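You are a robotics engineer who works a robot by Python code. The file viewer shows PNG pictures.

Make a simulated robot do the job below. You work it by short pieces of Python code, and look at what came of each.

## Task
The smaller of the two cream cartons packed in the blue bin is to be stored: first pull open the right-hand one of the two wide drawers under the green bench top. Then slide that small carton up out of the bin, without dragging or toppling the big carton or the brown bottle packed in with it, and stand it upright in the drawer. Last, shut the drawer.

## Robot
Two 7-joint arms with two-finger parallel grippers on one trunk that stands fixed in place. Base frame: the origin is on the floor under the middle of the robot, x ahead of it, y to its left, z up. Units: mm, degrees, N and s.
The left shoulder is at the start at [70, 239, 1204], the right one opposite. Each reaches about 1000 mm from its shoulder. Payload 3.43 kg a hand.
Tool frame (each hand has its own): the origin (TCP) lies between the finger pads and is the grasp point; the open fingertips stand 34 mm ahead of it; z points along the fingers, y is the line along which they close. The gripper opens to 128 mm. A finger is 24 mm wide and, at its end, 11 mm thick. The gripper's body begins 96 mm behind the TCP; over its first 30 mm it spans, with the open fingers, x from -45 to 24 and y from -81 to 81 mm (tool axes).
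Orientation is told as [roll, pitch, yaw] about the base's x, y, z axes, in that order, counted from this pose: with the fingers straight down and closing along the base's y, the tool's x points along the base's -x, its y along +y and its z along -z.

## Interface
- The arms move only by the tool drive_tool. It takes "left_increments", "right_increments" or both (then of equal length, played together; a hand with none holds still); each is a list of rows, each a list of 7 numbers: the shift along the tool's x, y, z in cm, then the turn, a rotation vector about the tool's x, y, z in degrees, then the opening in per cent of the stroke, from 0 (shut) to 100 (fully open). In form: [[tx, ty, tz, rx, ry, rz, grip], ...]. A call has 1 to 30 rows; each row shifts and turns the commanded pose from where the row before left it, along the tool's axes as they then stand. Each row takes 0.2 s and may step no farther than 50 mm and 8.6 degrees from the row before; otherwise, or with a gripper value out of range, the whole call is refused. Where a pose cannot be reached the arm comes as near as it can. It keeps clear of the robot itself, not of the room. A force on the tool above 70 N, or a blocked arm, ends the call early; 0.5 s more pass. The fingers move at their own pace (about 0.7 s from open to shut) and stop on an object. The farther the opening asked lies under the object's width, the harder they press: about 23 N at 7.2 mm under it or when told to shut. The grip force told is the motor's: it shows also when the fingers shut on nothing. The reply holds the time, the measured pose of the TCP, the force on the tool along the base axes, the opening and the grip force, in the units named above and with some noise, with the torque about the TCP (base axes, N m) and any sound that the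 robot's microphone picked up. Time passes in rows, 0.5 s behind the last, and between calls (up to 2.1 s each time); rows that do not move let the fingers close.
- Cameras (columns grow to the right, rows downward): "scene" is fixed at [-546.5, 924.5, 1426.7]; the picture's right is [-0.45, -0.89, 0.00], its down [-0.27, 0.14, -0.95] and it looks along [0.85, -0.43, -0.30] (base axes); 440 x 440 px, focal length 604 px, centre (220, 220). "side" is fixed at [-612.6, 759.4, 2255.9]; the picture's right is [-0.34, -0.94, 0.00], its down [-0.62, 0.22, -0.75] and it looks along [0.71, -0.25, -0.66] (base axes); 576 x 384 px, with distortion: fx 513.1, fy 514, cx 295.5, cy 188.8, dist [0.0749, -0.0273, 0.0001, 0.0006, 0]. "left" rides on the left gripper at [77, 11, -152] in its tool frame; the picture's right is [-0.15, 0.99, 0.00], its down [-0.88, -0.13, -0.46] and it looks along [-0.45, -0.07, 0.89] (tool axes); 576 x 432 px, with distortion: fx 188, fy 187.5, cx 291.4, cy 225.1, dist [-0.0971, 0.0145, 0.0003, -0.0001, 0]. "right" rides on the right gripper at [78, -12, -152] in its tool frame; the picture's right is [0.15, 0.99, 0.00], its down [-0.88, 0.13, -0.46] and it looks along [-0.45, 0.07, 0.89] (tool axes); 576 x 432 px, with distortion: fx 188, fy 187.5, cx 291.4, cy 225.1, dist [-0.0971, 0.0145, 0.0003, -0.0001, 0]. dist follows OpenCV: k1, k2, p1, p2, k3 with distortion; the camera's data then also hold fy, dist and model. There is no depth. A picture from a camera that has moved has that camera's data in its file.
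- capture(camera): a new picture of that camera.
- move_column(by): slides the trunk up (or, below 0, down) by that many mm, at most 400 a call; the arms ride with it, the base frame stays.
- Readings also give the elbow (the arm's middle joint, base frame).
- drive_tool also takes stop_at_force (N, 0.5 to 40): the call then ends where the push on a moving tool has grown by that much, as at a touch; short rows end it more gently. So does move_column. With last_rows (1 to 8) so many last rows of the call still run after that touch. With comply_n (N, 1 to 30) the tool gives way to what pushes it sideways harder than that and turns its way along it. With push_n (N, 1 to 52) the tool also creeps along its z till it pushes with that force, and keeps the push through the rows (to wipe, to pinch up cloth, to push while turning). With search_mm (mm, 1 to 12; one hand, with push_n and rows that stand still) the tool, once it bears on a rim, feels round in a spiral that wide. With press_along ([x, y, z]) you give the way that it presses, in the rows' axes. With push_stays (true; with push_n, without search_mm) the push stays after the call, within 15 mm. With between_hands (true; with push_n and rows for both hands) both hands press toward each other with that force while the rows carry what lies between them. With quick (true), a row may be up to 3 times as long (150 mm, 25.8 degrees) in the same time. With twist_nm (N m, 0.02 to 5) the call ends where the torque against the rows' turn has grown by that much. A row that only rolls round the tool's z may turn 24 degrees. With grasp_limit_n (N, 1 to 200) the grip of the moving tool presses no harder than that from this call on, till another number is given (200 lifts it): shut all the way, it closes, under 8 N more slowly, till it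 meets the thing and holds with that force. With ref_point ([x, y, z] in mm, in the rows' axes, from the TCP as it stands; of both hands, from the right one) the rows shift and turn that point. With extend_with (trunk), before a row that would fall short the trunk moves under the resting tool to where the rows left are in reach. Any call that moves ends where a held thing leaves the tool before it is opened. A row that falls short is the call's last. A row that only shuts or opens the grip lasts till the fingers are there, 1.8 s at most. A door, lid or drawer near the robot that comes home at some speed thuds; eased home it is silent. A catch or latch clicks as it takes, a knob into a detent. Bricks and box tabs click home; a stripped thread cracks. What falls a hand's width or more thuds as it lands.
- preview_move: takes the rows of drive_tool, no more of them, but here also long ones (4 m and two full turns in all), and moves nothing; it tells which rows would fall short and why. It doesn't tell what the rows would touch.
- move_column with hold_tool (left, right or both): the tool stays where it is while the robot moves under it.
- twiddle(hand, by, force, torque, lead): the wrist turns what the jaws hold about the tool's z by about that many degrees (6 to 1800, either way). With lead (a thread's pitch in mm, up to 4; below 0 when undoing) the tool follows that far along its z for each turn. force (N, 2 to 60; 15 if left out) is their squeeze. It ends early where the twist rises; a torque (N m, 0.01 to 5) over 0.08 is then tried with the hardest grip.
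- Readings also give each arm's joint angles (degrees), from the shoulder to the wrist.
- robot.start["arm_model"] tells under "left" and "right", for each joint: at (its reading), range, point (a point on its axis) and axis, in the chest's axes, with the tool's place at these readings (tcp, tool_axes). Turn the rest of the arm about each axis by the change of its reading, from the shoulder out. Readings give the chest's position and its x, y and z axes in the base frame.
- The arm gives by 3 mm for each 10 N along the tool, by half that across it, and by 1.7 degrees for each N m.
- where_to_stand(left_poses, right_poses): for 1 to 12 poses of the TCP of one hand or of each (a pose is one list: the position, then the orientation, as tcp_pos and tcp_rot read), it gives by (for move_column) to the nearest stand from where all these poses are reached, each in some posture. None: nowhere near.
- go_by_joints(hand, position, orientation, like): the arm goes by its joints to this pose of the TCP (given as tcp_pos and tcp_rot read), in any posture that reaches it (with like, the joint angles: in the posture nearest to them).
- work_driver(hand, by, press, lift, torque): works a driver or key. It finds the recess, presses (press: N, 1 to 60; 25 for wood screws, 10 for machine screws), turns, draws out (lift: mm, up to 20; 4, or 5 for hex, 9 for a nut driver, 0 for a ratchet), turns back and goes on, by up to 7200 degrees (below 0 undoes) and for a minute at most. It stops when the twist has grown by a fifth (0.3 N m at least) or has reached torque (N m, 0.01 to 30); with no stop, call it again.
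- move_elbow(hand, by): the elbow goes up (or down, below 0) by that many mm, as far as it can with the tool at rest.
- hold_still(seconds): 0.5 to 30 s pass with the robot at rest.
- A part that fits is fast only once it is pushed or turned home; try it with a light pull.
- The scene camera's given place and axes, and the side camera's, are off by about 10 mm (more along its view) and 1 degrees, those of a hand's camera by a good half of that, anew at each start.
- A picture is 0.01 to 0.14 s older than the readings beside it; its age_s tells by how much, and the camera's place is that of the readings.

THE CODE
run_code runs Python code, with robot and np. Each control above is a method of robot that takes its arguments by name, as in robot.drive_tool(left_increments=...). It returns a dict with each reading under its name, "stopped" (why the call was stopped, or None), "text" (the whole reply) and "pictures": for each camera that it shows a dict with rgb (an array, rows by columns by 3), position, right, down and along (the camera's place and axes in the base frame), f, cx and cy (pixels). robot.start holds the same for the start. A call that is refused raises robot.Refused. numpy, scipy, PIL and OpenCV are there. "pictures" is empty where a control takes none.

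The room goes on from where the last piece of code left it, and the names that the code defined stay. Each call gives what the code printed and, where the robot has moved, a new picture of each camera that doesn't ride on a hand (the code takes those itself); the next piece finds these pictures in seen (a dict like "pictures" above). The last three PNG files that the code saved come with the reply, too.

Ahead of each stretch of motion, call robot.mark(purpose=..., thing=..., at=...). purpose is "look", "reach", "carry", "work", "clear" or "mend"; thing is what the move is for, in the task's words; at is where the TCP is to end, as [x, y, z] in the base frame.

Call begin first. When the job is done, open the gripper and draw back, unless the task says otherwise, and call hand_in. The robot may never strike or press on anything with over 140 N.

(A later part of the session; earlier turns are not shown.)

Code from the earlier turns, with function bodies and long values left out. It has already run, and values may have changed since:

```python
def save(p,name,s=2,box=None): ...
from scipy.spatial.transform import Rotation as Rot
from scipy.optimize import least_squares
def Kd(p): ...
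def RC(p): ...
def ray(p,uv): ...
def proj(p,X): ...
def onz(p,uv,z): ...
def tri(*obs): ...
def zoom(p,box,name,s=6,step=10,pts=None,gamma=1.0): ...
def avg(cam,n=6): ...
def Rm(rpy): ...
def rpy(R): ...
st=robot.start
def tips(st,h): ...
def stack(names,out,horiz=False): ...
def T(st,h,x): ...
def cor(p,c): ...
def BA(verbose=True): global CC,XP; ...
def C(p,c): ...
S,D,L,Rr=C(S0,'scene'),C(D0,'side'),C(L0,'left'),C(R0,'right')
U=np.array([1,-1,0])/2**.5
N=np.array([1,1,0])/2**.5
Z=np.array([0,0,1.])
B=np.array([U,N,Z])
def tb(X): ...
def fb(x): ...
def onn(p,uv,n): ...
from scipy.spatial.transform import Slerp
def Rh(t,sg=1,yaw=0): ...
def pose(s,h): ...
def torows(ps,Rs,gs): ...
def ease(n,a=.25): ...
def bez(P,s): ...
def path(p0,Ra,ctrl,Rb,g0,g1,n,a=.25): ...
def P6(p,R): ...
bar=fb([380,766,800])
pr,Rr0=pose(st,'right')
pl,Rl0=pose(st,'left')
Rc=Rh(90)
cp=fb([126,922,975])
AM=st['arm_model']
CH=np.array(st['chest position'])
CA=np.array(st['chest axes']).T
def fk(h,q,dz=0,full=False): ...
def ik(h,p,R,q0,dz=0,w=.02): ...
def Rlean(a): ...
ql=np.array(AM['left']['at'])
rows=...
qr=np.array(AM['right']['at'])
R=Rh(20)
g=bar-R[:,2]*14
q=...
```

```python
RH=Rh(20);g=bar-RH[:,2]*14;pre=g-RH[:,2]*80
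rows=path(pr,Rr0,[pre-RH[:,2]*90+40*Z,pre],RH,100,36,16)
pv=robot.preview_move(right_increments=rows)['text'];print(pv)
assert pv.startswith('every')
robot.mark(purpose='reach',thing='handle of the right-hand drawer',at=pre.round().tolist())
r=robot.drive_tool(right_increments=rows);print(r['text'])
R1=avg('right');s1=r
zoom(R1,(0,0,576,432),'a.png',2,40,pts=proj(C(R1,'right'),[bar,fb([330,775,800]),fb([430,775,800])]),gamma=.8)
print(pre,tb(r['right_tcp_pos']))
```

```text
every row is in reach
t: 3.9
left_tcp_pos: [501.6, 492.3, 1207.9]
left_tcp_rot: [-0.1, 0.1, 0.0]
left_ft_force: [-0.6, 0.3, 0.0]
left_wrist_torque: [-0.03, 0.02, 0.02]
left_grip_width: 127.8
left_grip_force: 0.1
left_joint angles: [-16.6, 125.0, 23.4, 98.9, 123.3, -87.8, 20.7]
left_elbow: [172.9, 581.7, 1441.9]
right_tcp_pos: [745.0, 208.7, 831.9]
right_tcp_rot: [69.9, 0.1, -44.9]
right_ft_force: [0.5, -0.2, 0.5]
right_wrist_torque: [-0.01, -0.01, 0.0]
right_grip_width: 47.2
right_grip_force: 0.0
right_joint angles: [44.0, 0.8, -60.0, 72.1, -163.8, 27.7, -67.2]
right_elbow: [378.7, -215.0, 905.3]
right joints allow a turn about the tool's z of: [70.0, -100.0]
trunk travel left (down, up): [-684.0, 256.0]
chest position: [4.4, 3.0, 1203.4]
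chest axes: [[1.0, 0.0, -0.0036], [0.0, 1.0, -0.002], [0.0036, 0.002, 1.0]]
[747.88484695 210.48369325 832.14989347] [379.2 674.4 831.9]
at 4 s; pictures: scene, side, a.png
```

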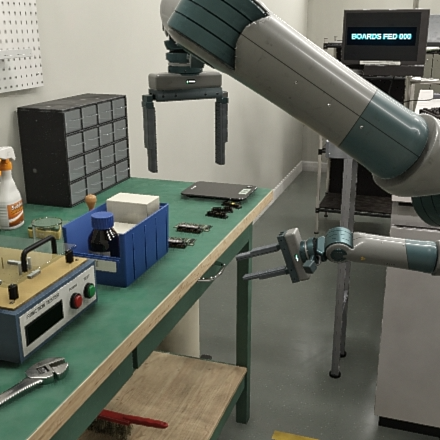

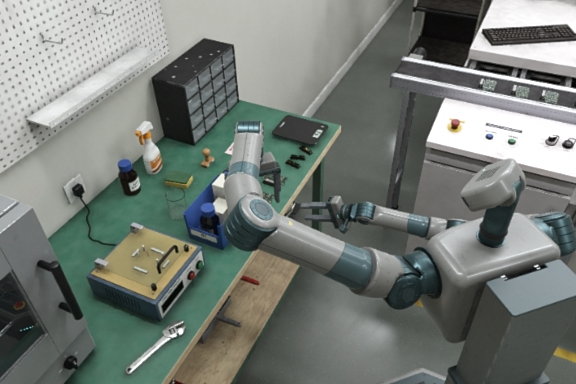

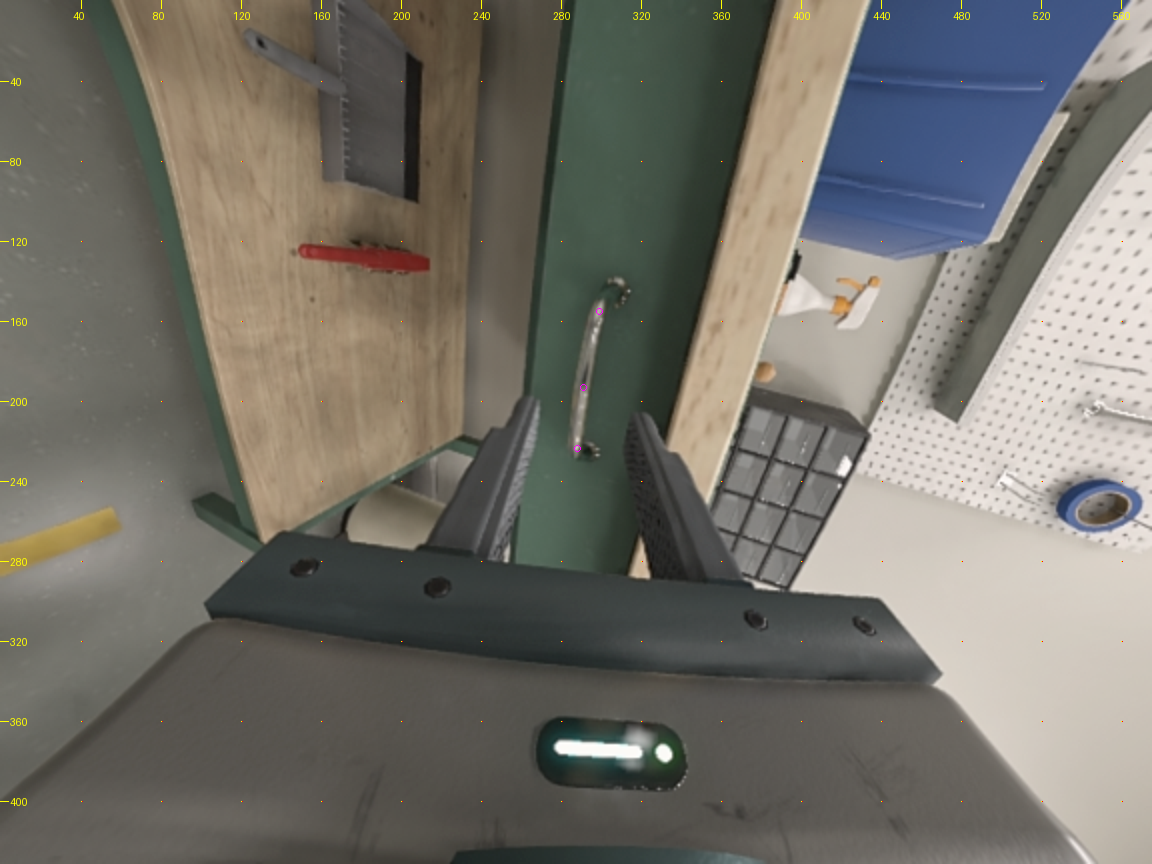

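```python
R1c=C(R1,'right');S1=avg('scene')
for uv in[(307.3,146),(293.7,225)]:
    print([tb(onn(R1c,uv,n)).tolist() for n in(795,800,805,810,815)])
print('bottom',[tb(onn(R1c,(272,122),n)).tolist() for n in(795,800,805,810,815)])
print('bar',[tb(onn(R1c,(290,193),n)).tolist() for n in(760,765,770)])
zoom(R1,(250,110,350,250),'a.png',7,10,gamma=.7)
zoom(S1,(185,220,310,300),'b.png',8,10,pts=np.vstack([proj(S,tips(s1,'right')),proj(S,bar)]),gamma=.7)
```

```text
[[318.0, 795.0, 802.8], [318.3, 800.0, 801.5], [318.5, 805.0, 800.1], [318.7, 810.0, 798.8], [319.0, 815.0, 797.5]]
[[439.6, 795.0, 803.6], [442.1, 800.0, 802.3], [444.7, 805.0, 801.0], [447.2, 810.0, 799.6], [449.8, 815.0, 798.3]]
bottom [[294.8, 795.0, 746.6], [294.6, 800.0, 744.2], [294.4, 805.0, 741.8], [294.2, 810.0, 739.4], [294.0, 815.0, 737.0]]
bar [[377.9, 760.0, 800.2], [379.5, 765.0, 798.6], [381.0, 770.0, 797.0]]
at 4 s; pictures: a.png, b.png
```

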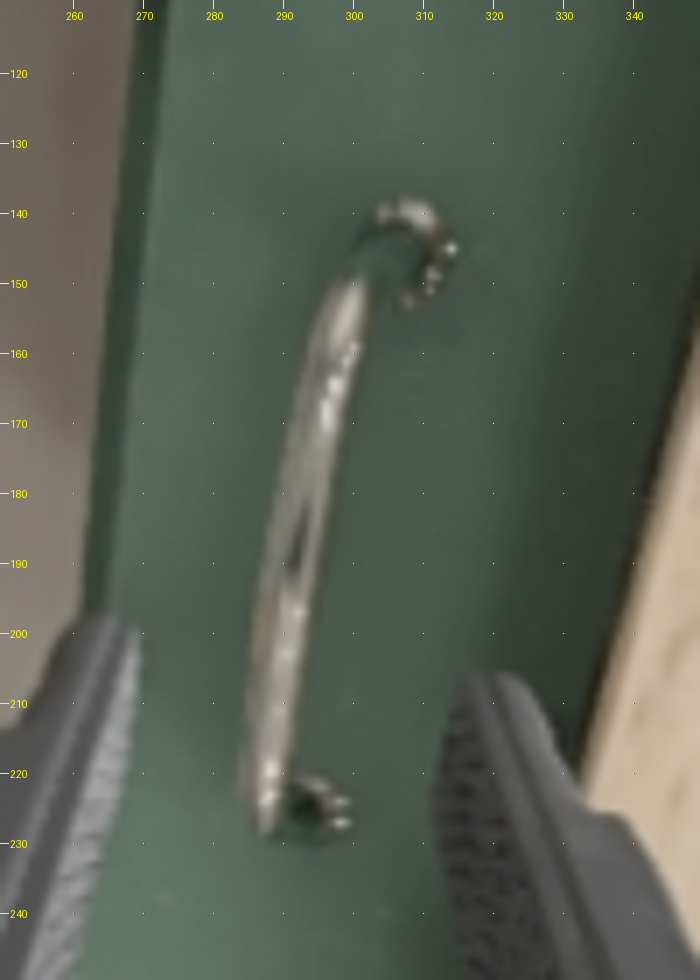

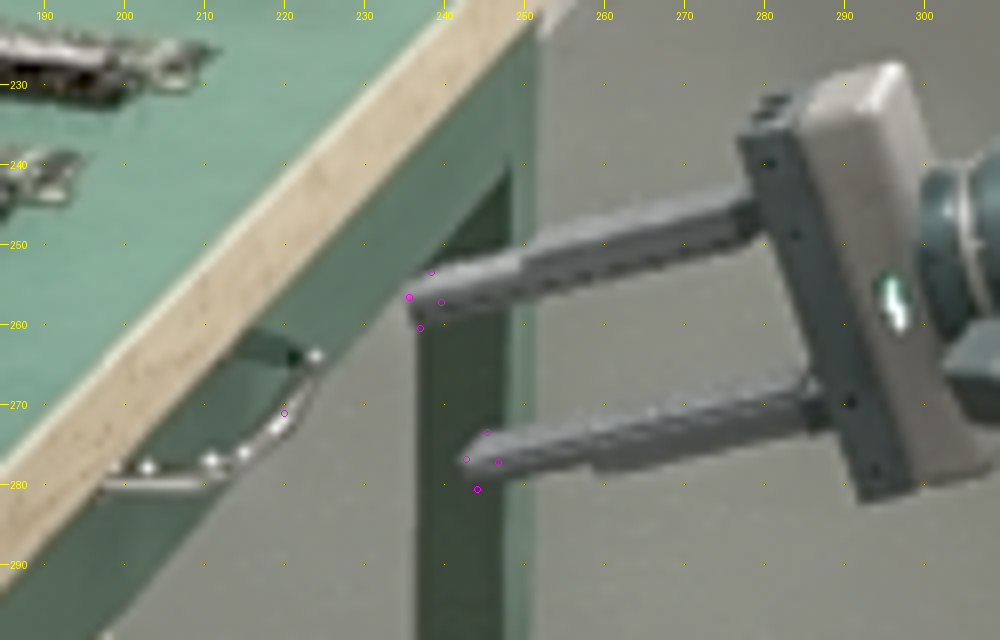

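```python
bar=fb([381,765,799]);g=bar-RH[:,2]*11
rows=path(pre,RH,[g],RH,36,27,6,a=.35)
robot.mark(purpose='reach',thing='handle of the right-hand drawer',at=g.round().tolist())
r=robot.drive_tool(right_increments=rows)
def rep(r,h): print(r['t'],r['stopped'],h,'bench',tb(r[h+'_tcp_pos']),r[h+'_tcp_rot'],'F',tb(r[h+'_ft_force']),'T',(np.array(r[h+'_wrist_torque'])@B.T).round(2),'w',r[h+'_grip_width'],r[h+'_grip_force'],r[h+'_joint angles'],r['chest position'],[l for l in r['text'].split('\n') if not l.startswith(('left_','right_','t:','chest','trunk travel'))])
rep(r,'right');print(tb(g))
if r['stopped'] is None and np.linalg.norm(r['right_ft_force'])<4 and np.linalg.norm(r['right_tcp_pos']-g)<6:
    r=robot.drive_tool(right_increments=[[0,0,0,0,0,0,0]]);rep(r,'right')
R2=avg('right',2);zoom(R2,(150,60,450,330),'a.png',3,20,gamma=.7)
```

```text
6.8 None right bench [381.7 752.4 804.3] [69.8, 0.2, -44.8] F [ 0.4 -0.6  0.1] T [-0.01  0.01  0.03] w 35.0 0.1 [52.2, -11.0, -64.6, 42.3, -151.7, 11.9, -75.3] [4.7, 2.6, 1203.2] ["right joints allow a turn about the tool's z of: [60.0, -120.0]"]
[381.  754.7 802.8]
7.3 None right bench [381.7 751.9 804.3] [69.7, 0.3, -44.8] F [-0.5 -0.8 -0.5] T [ 0.01  0.02 -0.08] w 11.3 23.2 [52.1, -11.0, -64.5, 42.5, -151.7, 12.1, -75.3] [4.7, 2.6, 1203.2] ["right joints allow a turn about the tool's z of: [60.0, -120.0]"]
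at 7 s; pictures: scene, side, a.png
```

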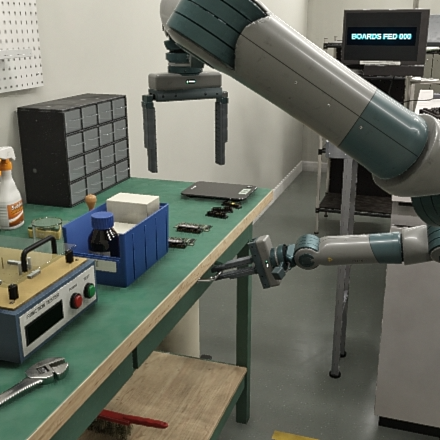

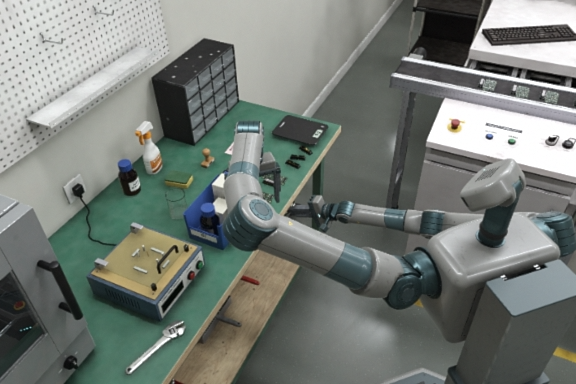

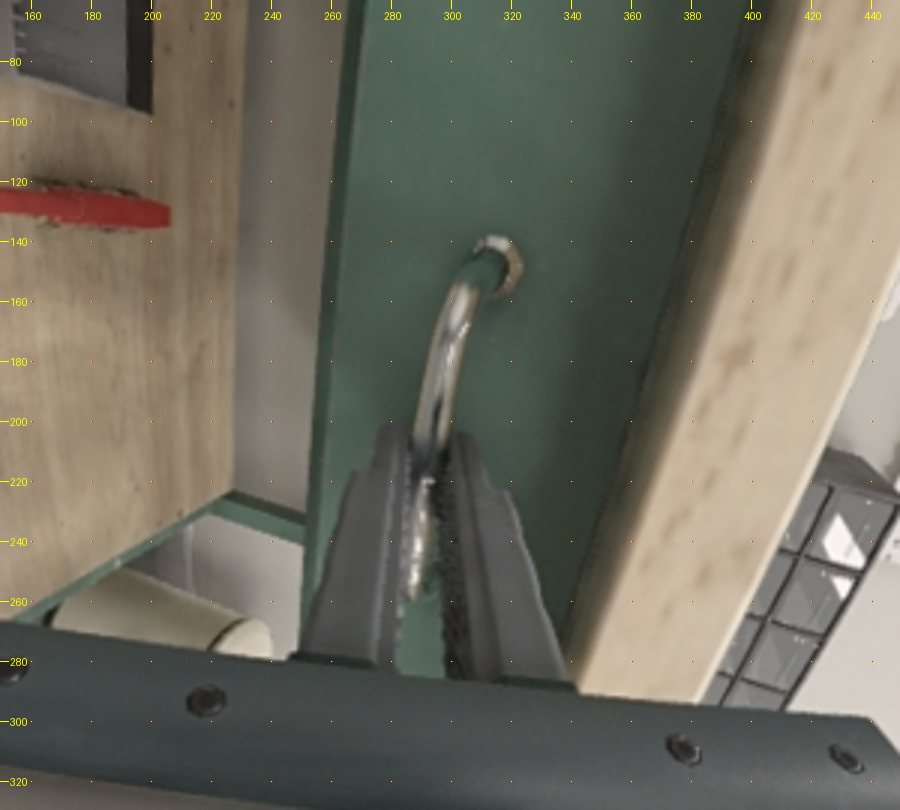

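```python
shut_tcp=np.array(r['right_tcp_pos']);SHUT=avg('scene')
rows=path(g,RH,[g-250*N],RH,0,0,22,a=.15)
print(robot.preview_move(right_increments=rows)['text'])
robot.mark(purpose='work',thing='right-hand drawer',at=(g-250*N).round().tolist())
r=robot.drive_tool(right_increments=rows,stop_at_force=30);rep(r,'right')
R3=avg('right',3);zoom(R3,(0,0,576,432),'a.png',2,40,gamma=.8)
L3=avg('left',3);zoom(L3,(0,0,576,432),'b.png',2,40,gamma=.8)
```

```text
every row is in reach
18.0 None right bench [381.1 502.7 804.2] [69.7, 0.4, -45.0] F [1.8 5.8 0.2] T [-0.02  0.04 -0.25] w 11.3 22.8 [19.2, 11.8, -42.9, 102.8, -160.3, 38.2, -86.8] [4.7, 3.3, 1203.1] ["right joints allow a turn about the tool's z of: [70.0, -90.0]"]
at 18 s; pictures: scene, side, a.png, b.png
```

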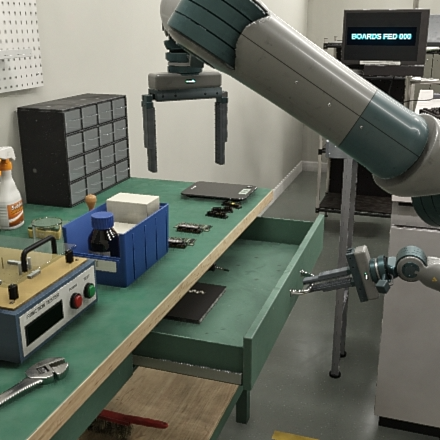

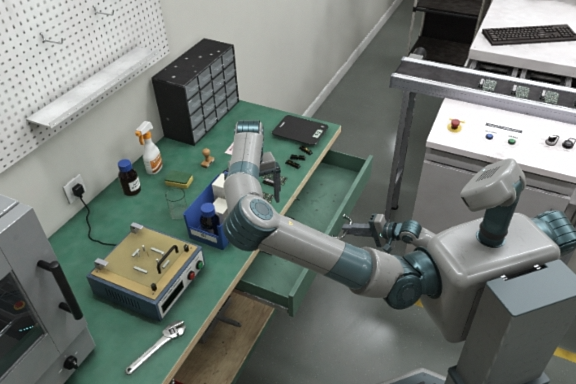

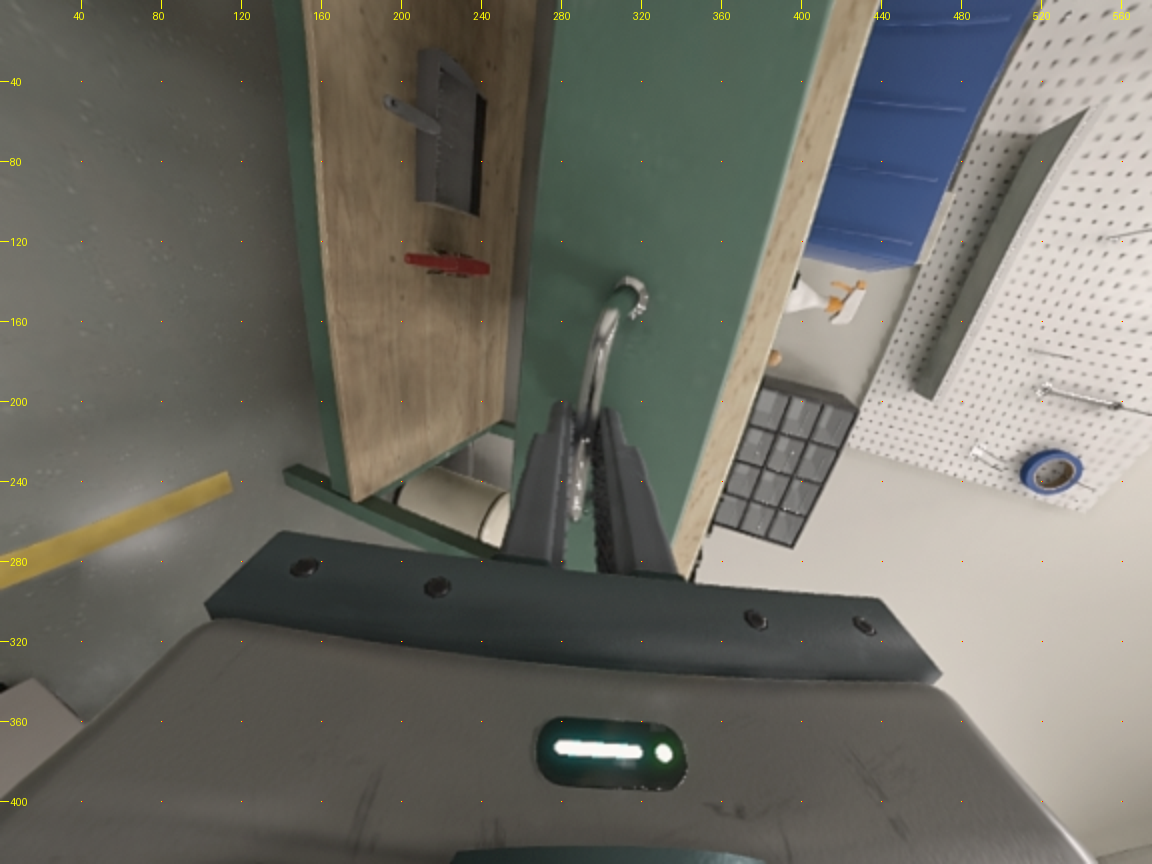

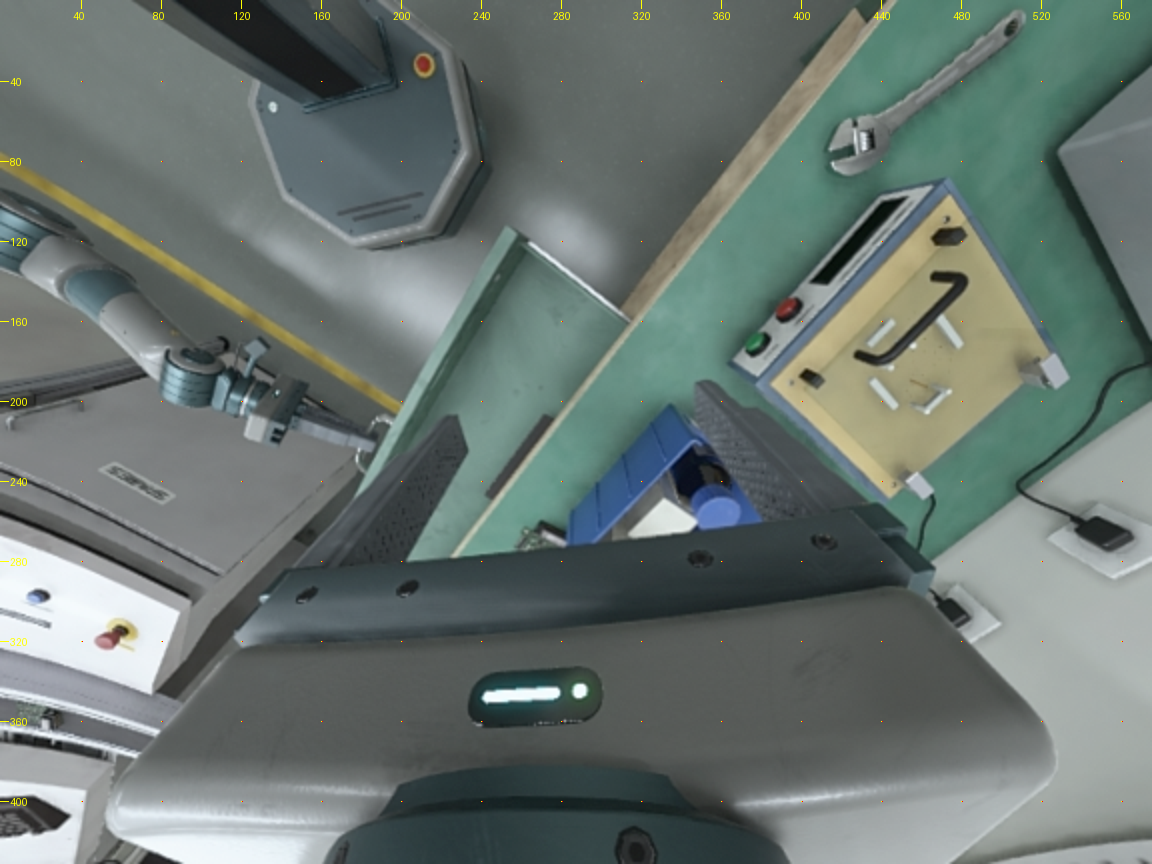

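```python
S3=avg('scene');D3=avg('side');L3c=C(L3,'left')
zoom(S3,(120,200,335,400),'a.png',5,10,gamma=.7)
zoom(L3,(170,100,330,290),'b.png',5,10,gamma=.8)
zoom(D3,(225,140,385,325),'c.png',5,10,gamma=.7)
```

```text
at 18 s; pictures: a.png, b.png, c.png
```

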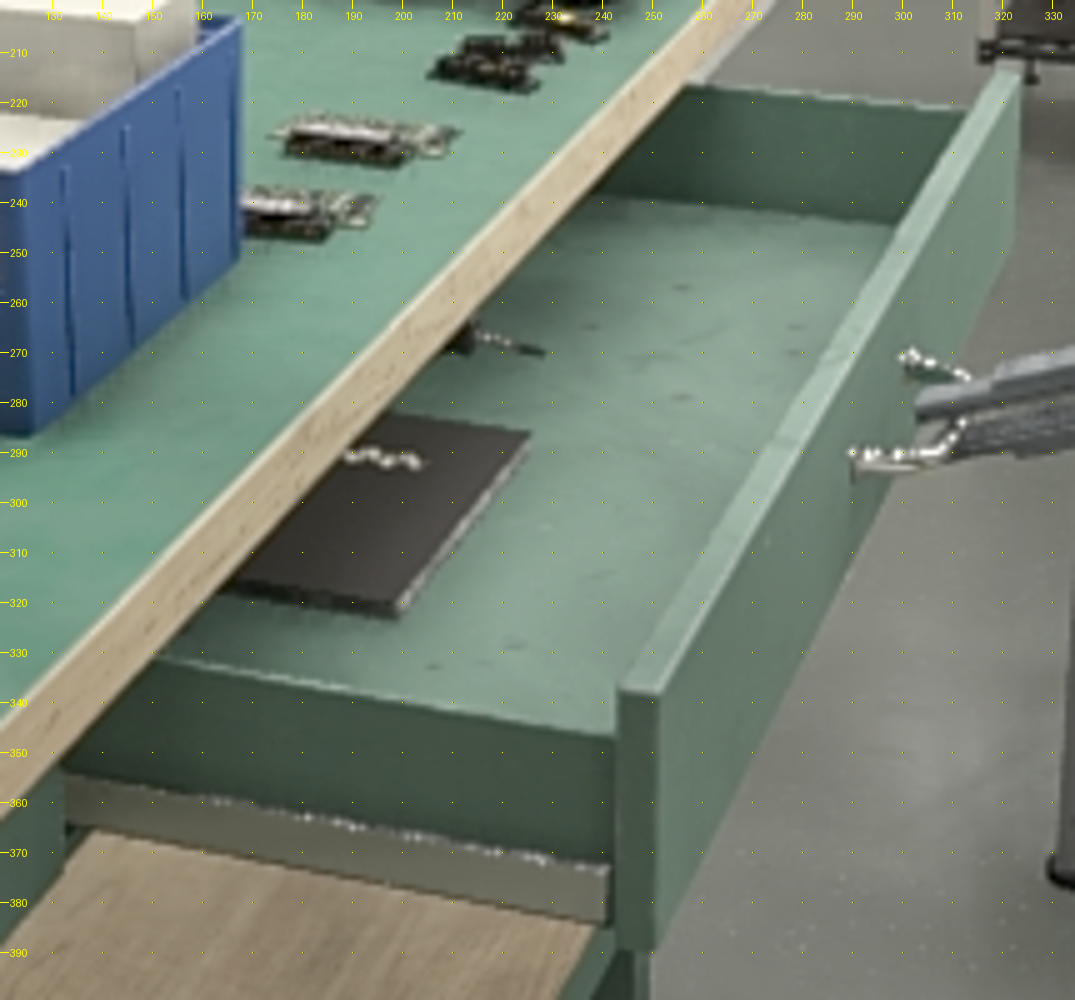

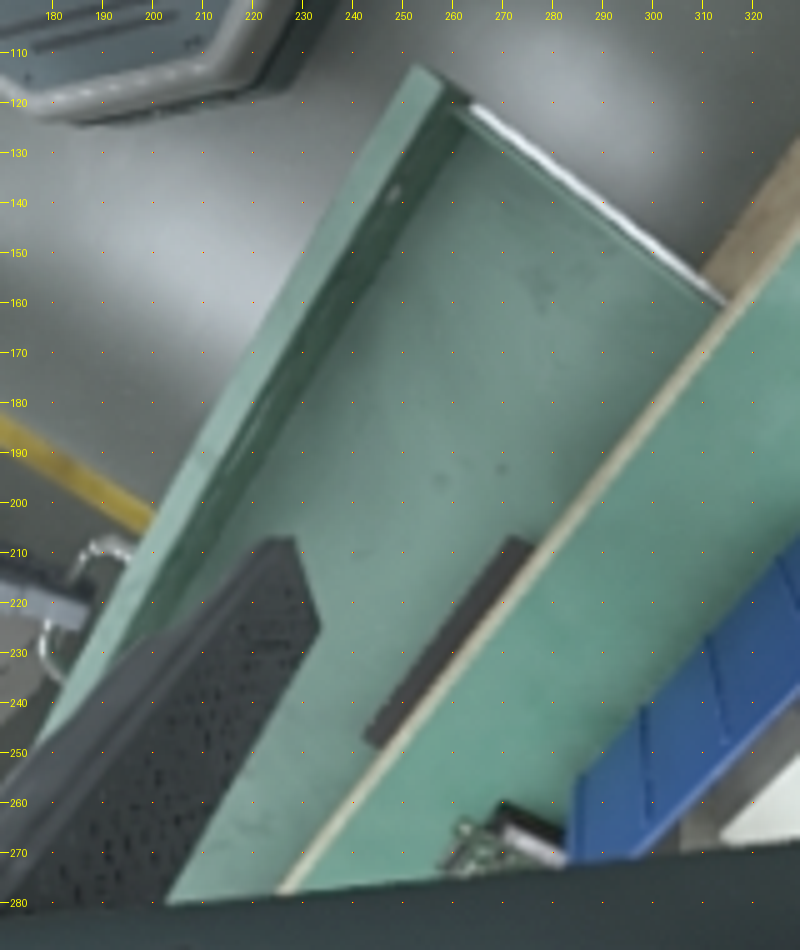

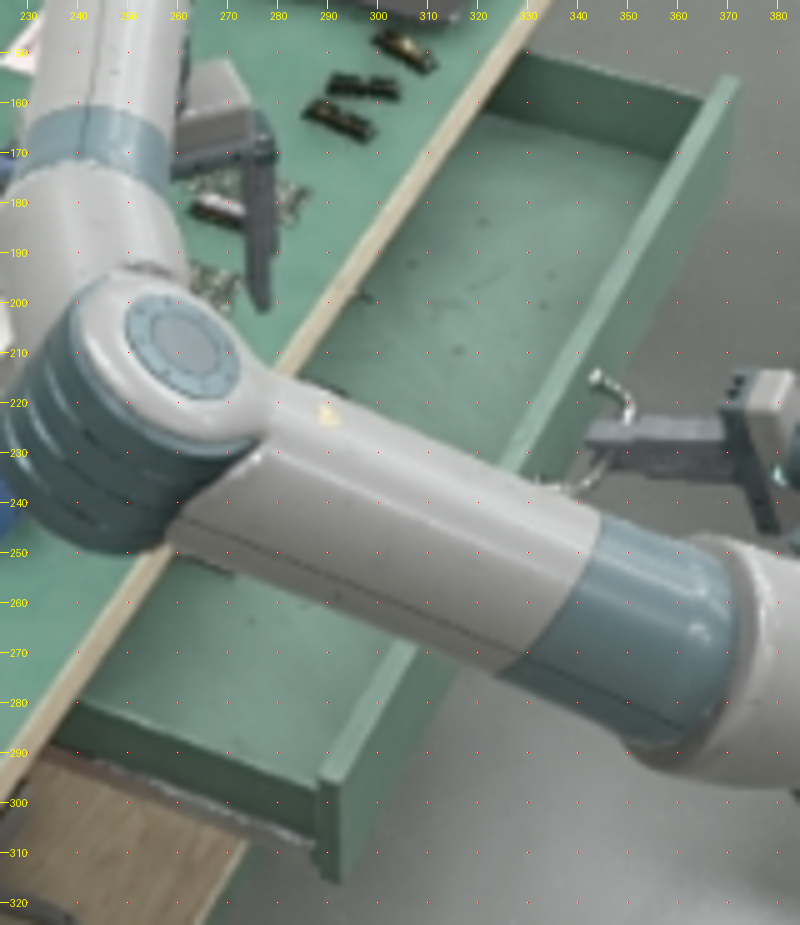

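```python
for n,o in {'nb1':[(S,(198.5,320.5)),(L3c,(271.5,206.5))],'nb2':[(S,(225.5,286)),(L3c,(242,247))],'front top out':[(S,(251.5,338.5)),(L3c,(253,112.3)),(D,(292.7,296))],'front top in':[(S,(243,337.5)),(L3c,(258.3,116.3)),(D,(288.3,294.6))],'spot':[(S,(206.5,333)),(L3c,(269.8,193.3))],'spot2':[(S,(222,329)),(L3c,(257.6,195.6))],'spot3':[(S,(256,257)),(D,(321,184))],'spot4':[(S,(256,279)),(D,(316.3,209.6))]}.items():
    X,e=tri(*o);print(n,tb(X),e)
RL=Rlean(20)
pl,Rl0=pose(r,'left');above=cp+140*Z
rows=path(pl,Rl0,[above+55*Z,above],RL,100,66,11)
pv=robot.preview_move(left_increments=rows)['text'];print(pv)
assert pv.startswith('every')
robot.mark(purpose='reach',thing='small cream carton',at=above.round().tolist())
r=robot.drive_tool(left_increments=rows);rep(r,'left');rep(r,'right');print(tb(above),rpy(RL))
s4=r;L4=avg('left');zoom(L4,(0,0,576,432),'a.png',2,40,gamma=.8)
```

```text
nb1 [178.8 750.7 754.4] [0.9, 0.9]
nb2 [389.3 752.7 754.9] [1.0, 1.0]
front top out [-34.4 559.7 852.4] [1.1, 1.4, 0.8]
front top in [-34.8 575.9 851.9] [0.2, 0.5, 0.6]
spot [146.7 719.6 742.8] [0.0, 0.0]
spot2 [178.7 691.1 742. ] [1.0, 1.0]
spot3 [639.4 738.6 747.7] [0.3, 0.3]
spot4 [481.8 693.8 745.3] [0.1, 0.1]
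every row is in reach
21.0 None left bench [ 127.4  922.5 1115.2] [-0.1, -20.0, -45.2] F [ 0.2 -0.1 -0.2] T [-0.01 -0.02 -0.01] w 85.9 0.1 [-61.4, 132.6, 47.3, 46.1, 134.3, -77.2, -55.9] [5.4, 3.2, 1204.5] ["left joints allow a turn about the tool's z of: [120.0, -240.0]"]
21.0 None right bench [381.1 502.1 804.2] [69.7, 0.3, -44.9] F [-0.2  5.  -1. ] T [ 0.03  0.11 -0.18] w 11.3 22.9 [19.1, 11.9, -43.0, 103.0, -160.3, 38.1, -86.8] [5.4, 3.2, 1204.5] ["left joints allow a turn about the tool's z of: [120.0, -240.0]"]
[ 126.  922. 1115.] [ 9.54166404e-15 -2.00000000e+01 -4.50000000e+01]
at 21 s; pictures: scene, side, a.png
```

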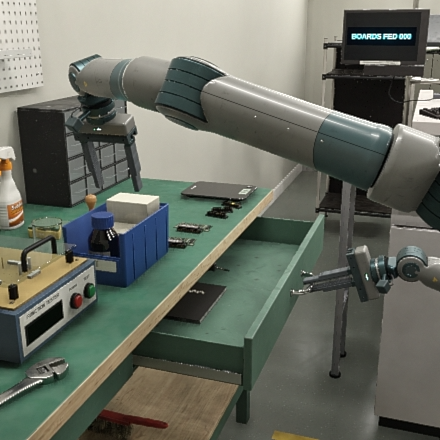

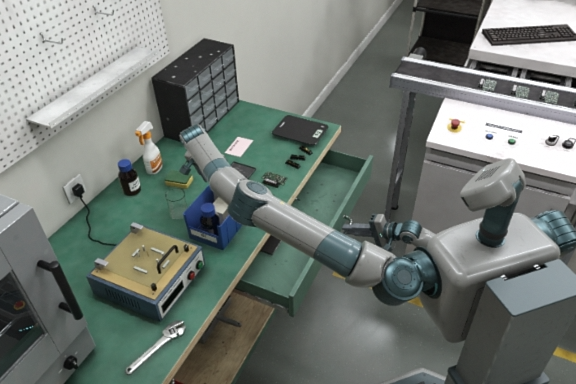

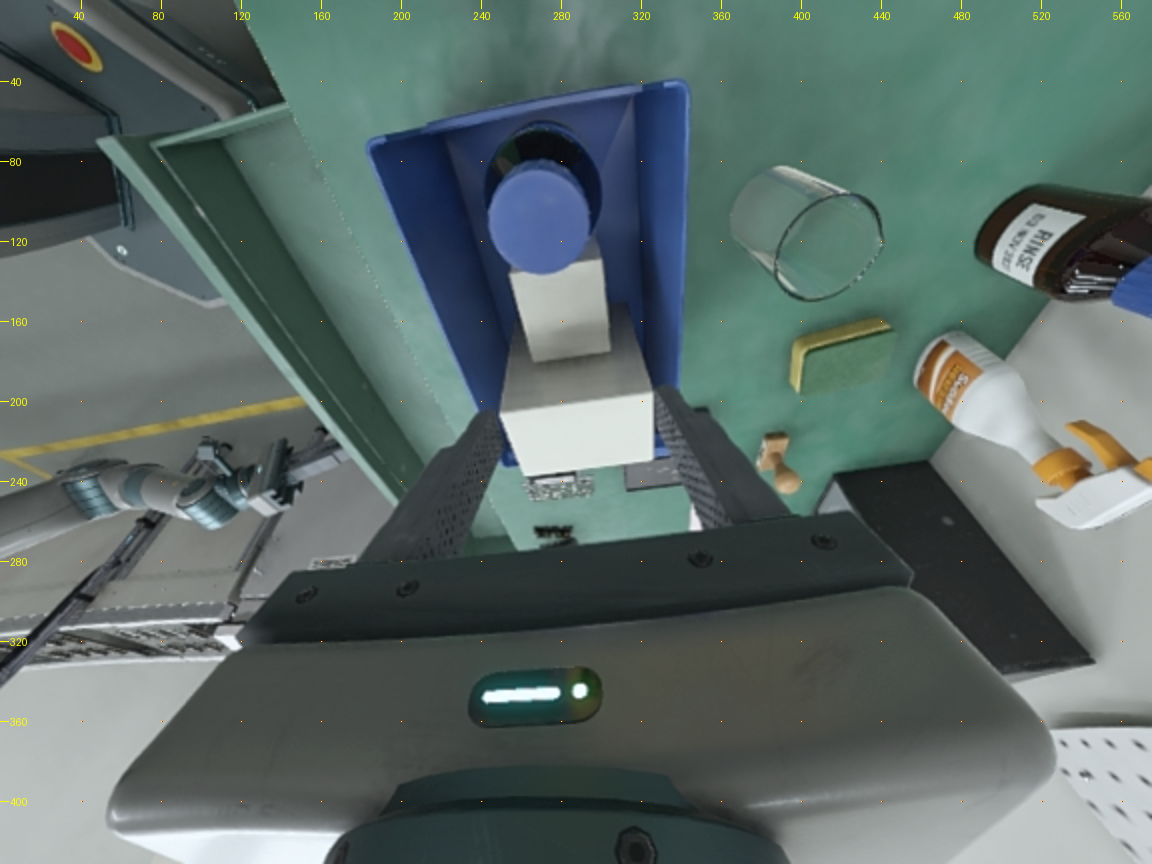

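```python
L4c=C(L4,'left')
pp=[fb([u,n,990]) for u in(91.5,159) for n in(892,952)]+[fb([u,n,1042]) for u in(159,229) for n in(867,972)]+[XP['cap']]
zoom(L4,(180,30,350,245),'a.png',5,10,pts=proj(L4c,pp),gamma=.8)
for n,uv in[('nr',(254.5,135.5)),('nl',(301,128.5)),('fr',(266,180.5)),('fl',(304.3,175))]: print(n,tb(onz(L4c,uv,990)))
for o in([(L4c,(254.5,135.5)),(L,(331.7,248.6)),(D,(222.5,213.4))],[(L4c,(266,180.5)),(L,(313.3,266.5))],[(L4c,(250.3,205.3)),(S,(146.3,203.8))],[(L4c,(326.3,194.5)),(S,(106,199.3))]):
    X,e=tri(*o);print(tb(X),e)
print('rim',[tb(onz(L4c,uv,1022)).tolist() for uv in[(186,76),(214,147),(236,200),(342,45),(341,130),(339,185)]])
```

```text
nr [ 90.6 890.7 990. ]
nl [ 91.3 950.4 990. ]
fr [160.3 889.5 990. ]
fl [160.5 948.3 990. ]
[ 90.7 890.8 990.9] [0.3, 1.3, 1.2]
[158.1 890.2 993.8] [0.2, 0.2]
[ 162.8  869.4 1040.3] [0.0, 0.0]
[ 160.6  972.2 1042.5] [0.0, 0.0]
rim [[12.2, 849.2, 1022.0], [83.4, 847.3, 1022.0], [164.3, 845.5, 1022.0], [11.4, 992.0, 1022.0], [87.4, 993.1, 1022.0], [163.5, 993.6, 1022.0]]
at 21 s; pictures: a.png
```

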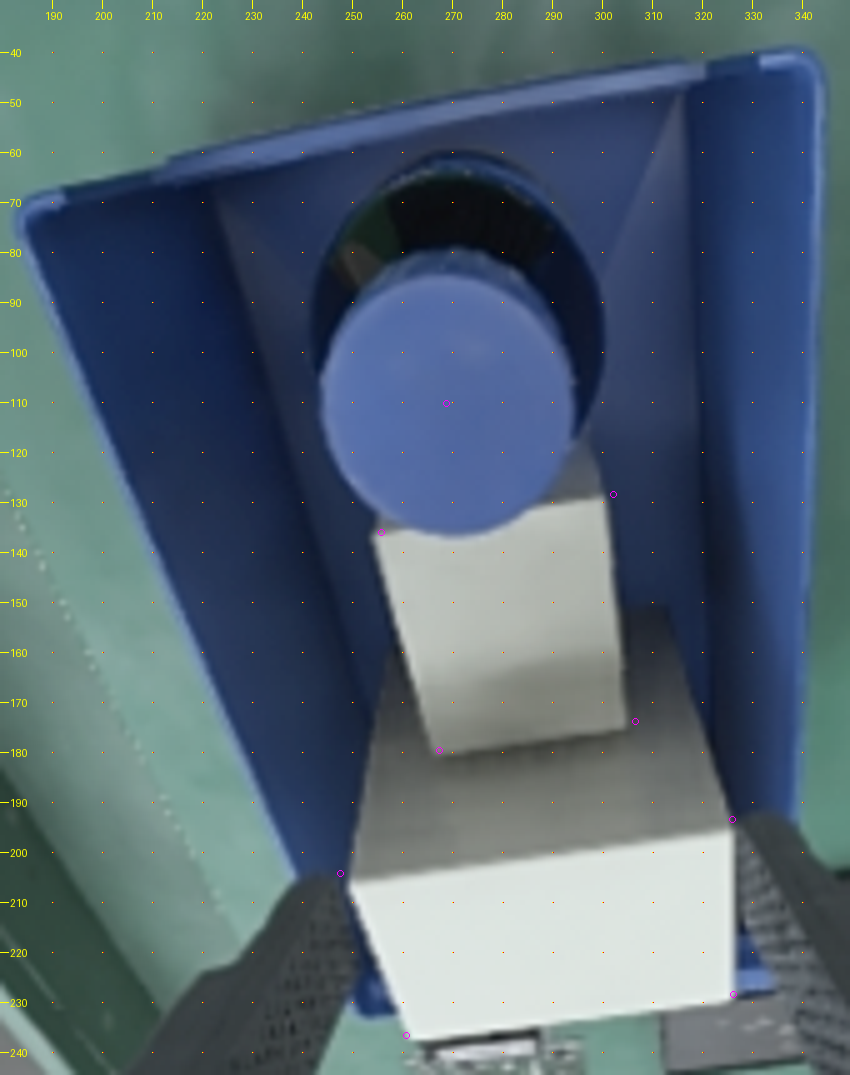

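```python
pl,_=pose(r,'left');cg=fb([121.5,920,976])
rows=path(pl,RL,[cg+90*Z,cg],RL,63,60,10,a=.35)
pv=robot.preview_move(left_increments=rows)['text'];print(pv)
assert pv.startswith('every')
robot.mark(purpose='reach',thing='small cream carton',at=cg.round().tolist())
r=robot.drive_tool(left_increments=rows);rep(r,'left')
L5=avg('left',3);zoom(L5,(0,0,576,432),'a.png',2,40,gamma=.8)
if r['stopped'] is None and np.linalg.norm(r['left_ft_force'])<2.5 and abs((r['left_tcp_pos']-cg)@N)<2.5 and np.linalg.norm(r['left_tcp_pos']-cg)<6:
    r=robot.drive_tool(left_increments=[[0,0,0,0,0,0,0]],grasp_limit_n=15);rep(r,'left');rep(r,'right')
    s6=r;L6=avg('left',3);zoom(L6,(0,0,576,432),'b.png',2,40,gamma=.8)
```

```text
every row is in reach
23.7 None left bench [119.6 919.9 977.2] [0.3, -19.9, -45.4] F [ 0.4  0.7 -0.1] T [-0.04  0.    0.03] w 77.8 0.0 [-65.6, 134.1, 27.3, 53.2, 152.1, -58.1, -64.8] [5.4, 3.1, 1204.8] ["left joints allow a turn about the tool's z of: [100.0, -240.0]"]
26.1 None left bench [120.6 918.7 976.4] [-0.2, -19.9, -45.2] F [-1.6 -0.2 -0.3] T [ 0.02 -0.02  0.  ] w 59.4 13.0 [-65.4, 134.1, 27.3, 53.6, 152.1, -58.3, -64.5] [5.4, 3.2, 1204.9] ["left joints allow a turn about the tool's z of: [110.0, -240.0]"]
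26.1 None right bench [381.1 501.6 803.1] [69.7, 0.3, -44.9] F [0.1 3.5 0.2] T [-0.01  0.05 -0.23] w 11.3 23.0 [19.0, 12.0, -43.0, 103.0, -160.3, 38.1, -86.8] [5.4, 3.2, 1204.9] ["left joints allow a turn about the tool's z of: [110.0, -240.0]"]
at 26 s; pictures: scene, side, a.png, b.png
```

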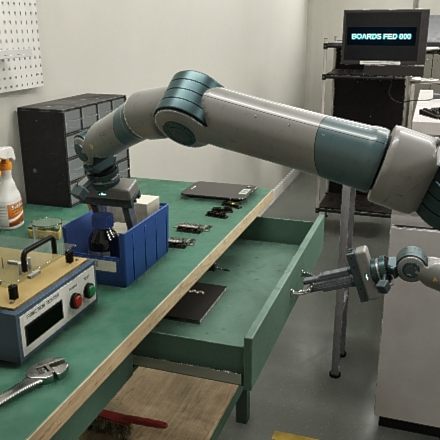

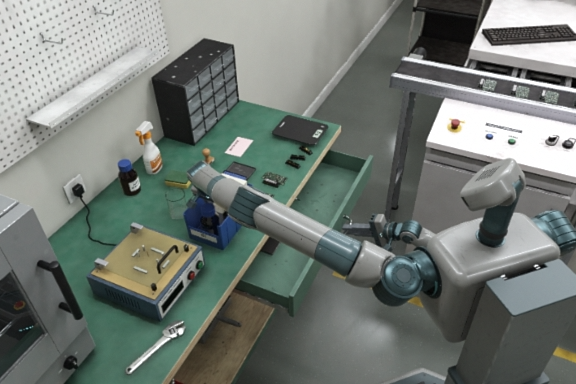

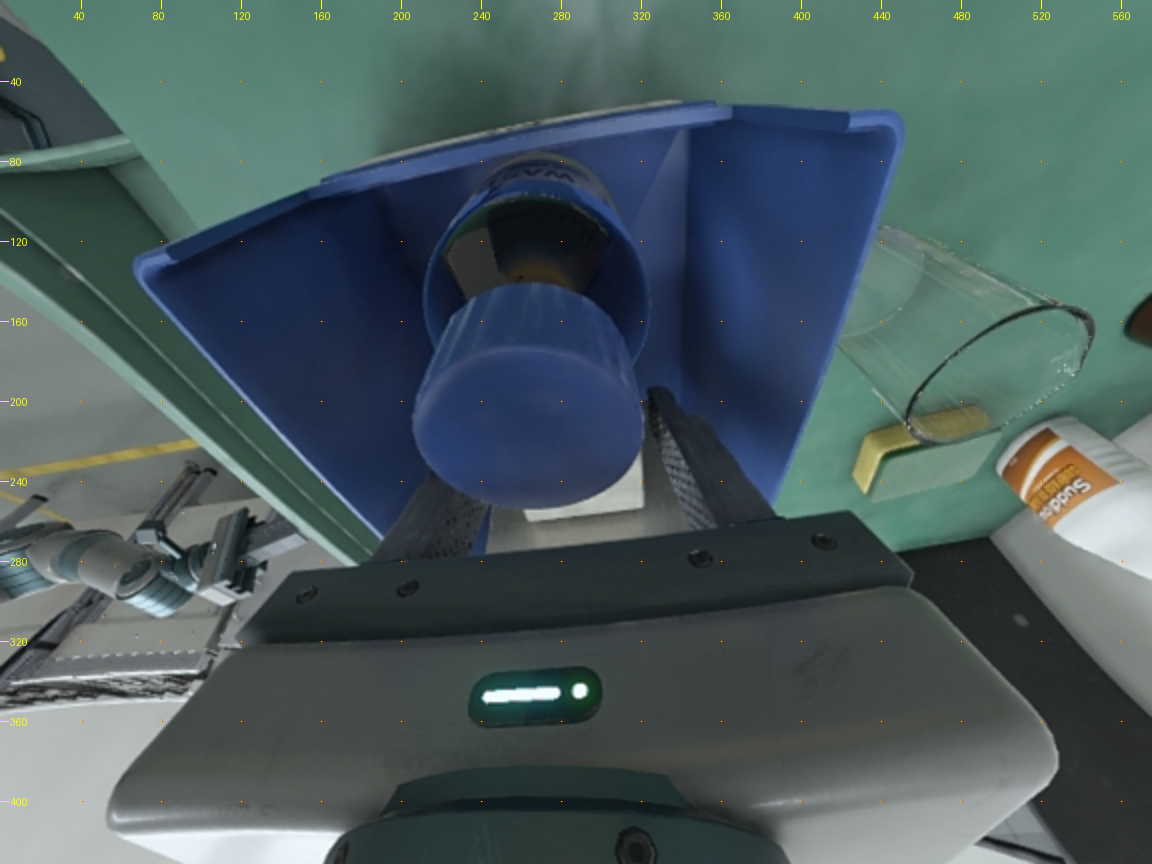

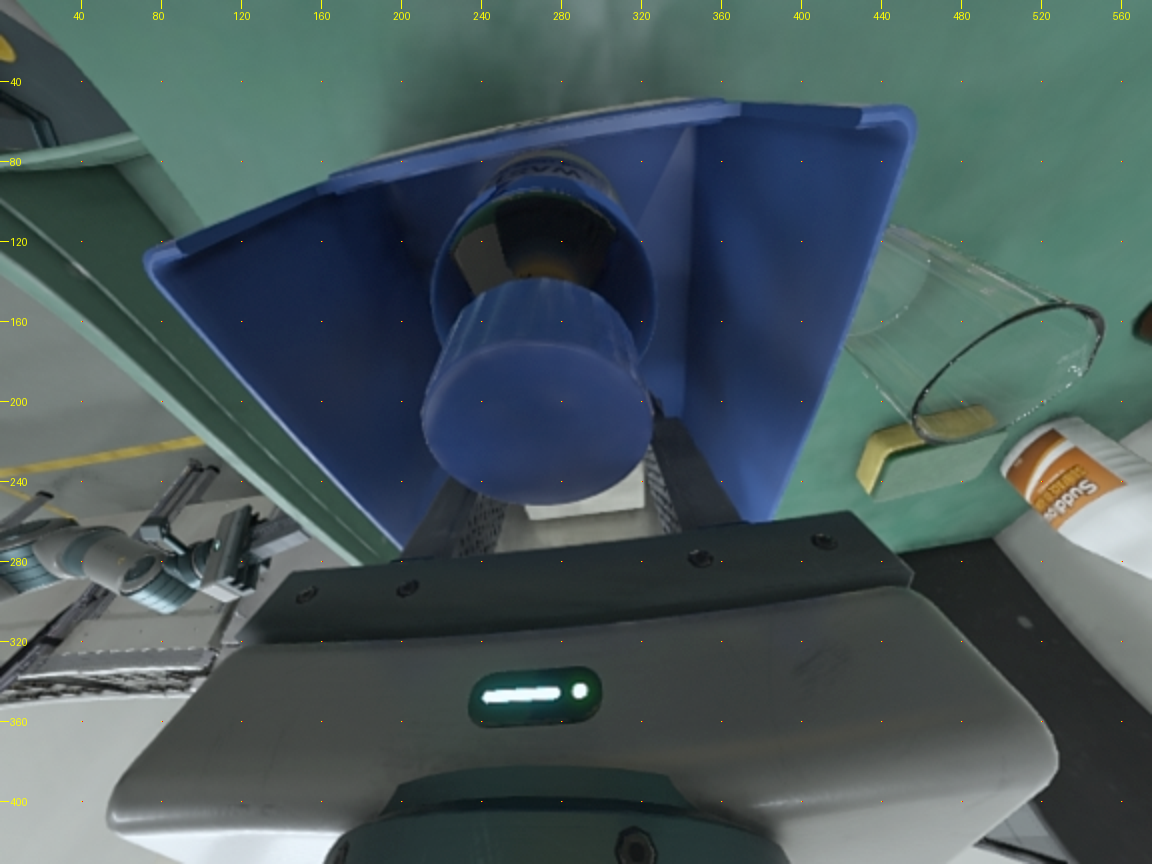

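```python
pg,_=pose(r,'left');top=pg+160*Z-1.5*U
rows=path(pg,RL,[top],RL,0,0,20,a=.25)
pv=robot.preview_move(left_increments=rows)['text'];print(pv)
assert pv.startswith('every')
robot.mark(purpose='carry',thing='small cream carton',at=top.round().tolist())
r=robot.drive_tool(left_increments=rows);rep(r,'left');rep(r,'right')
s7=r;L7=avg('left',3);S7=avg('scene');R7=avg('right',3);L7c=C(L7,'left')
zoom(L7,(160,20,400,290),'a.png',4,20,pts=proj(L7c,pp[4:]),gamma=.8)
zoom(S7,(50,100,190,295),'b.png',6,10,pts=proj(S,pp[4:]))
zoom(R7,(380,0,576,160),'c.png',5,10)
```

```text
every row is in reach
30.7 None left bench [ 118.6  917.9 1137.7] [-0.2, -19.9, -45.2] F [ 0.4 -0.4 -0.5] T [ 0.02 -0.01  0.  ] w 59.4 13.8 [-55.2, 135.0, 34.3, 47.0, 144.1, -76.1, -58.8] [5.3, 3.2, 1204.5] ["left joints allow a turn about the tool's z of: [120.0, -230.0]"]
30.7 None right bench [381.1 501.5 803.1] [69.7, 0.3, -44.9] F [1.3 3.8 0.2] T [ 0.06  0.08 -0.03] w 11.3 23.0 [19.0, 12.0, -42.9, 103.0, -160.3, 38.2, -86.8] [5.3, 3.2, 1204.5] ["left joints allow a turn about the tool's z of: [120.0, -230.0]"]
at 31 s; pictures: scene, side, a.png, b.png, c.png
```

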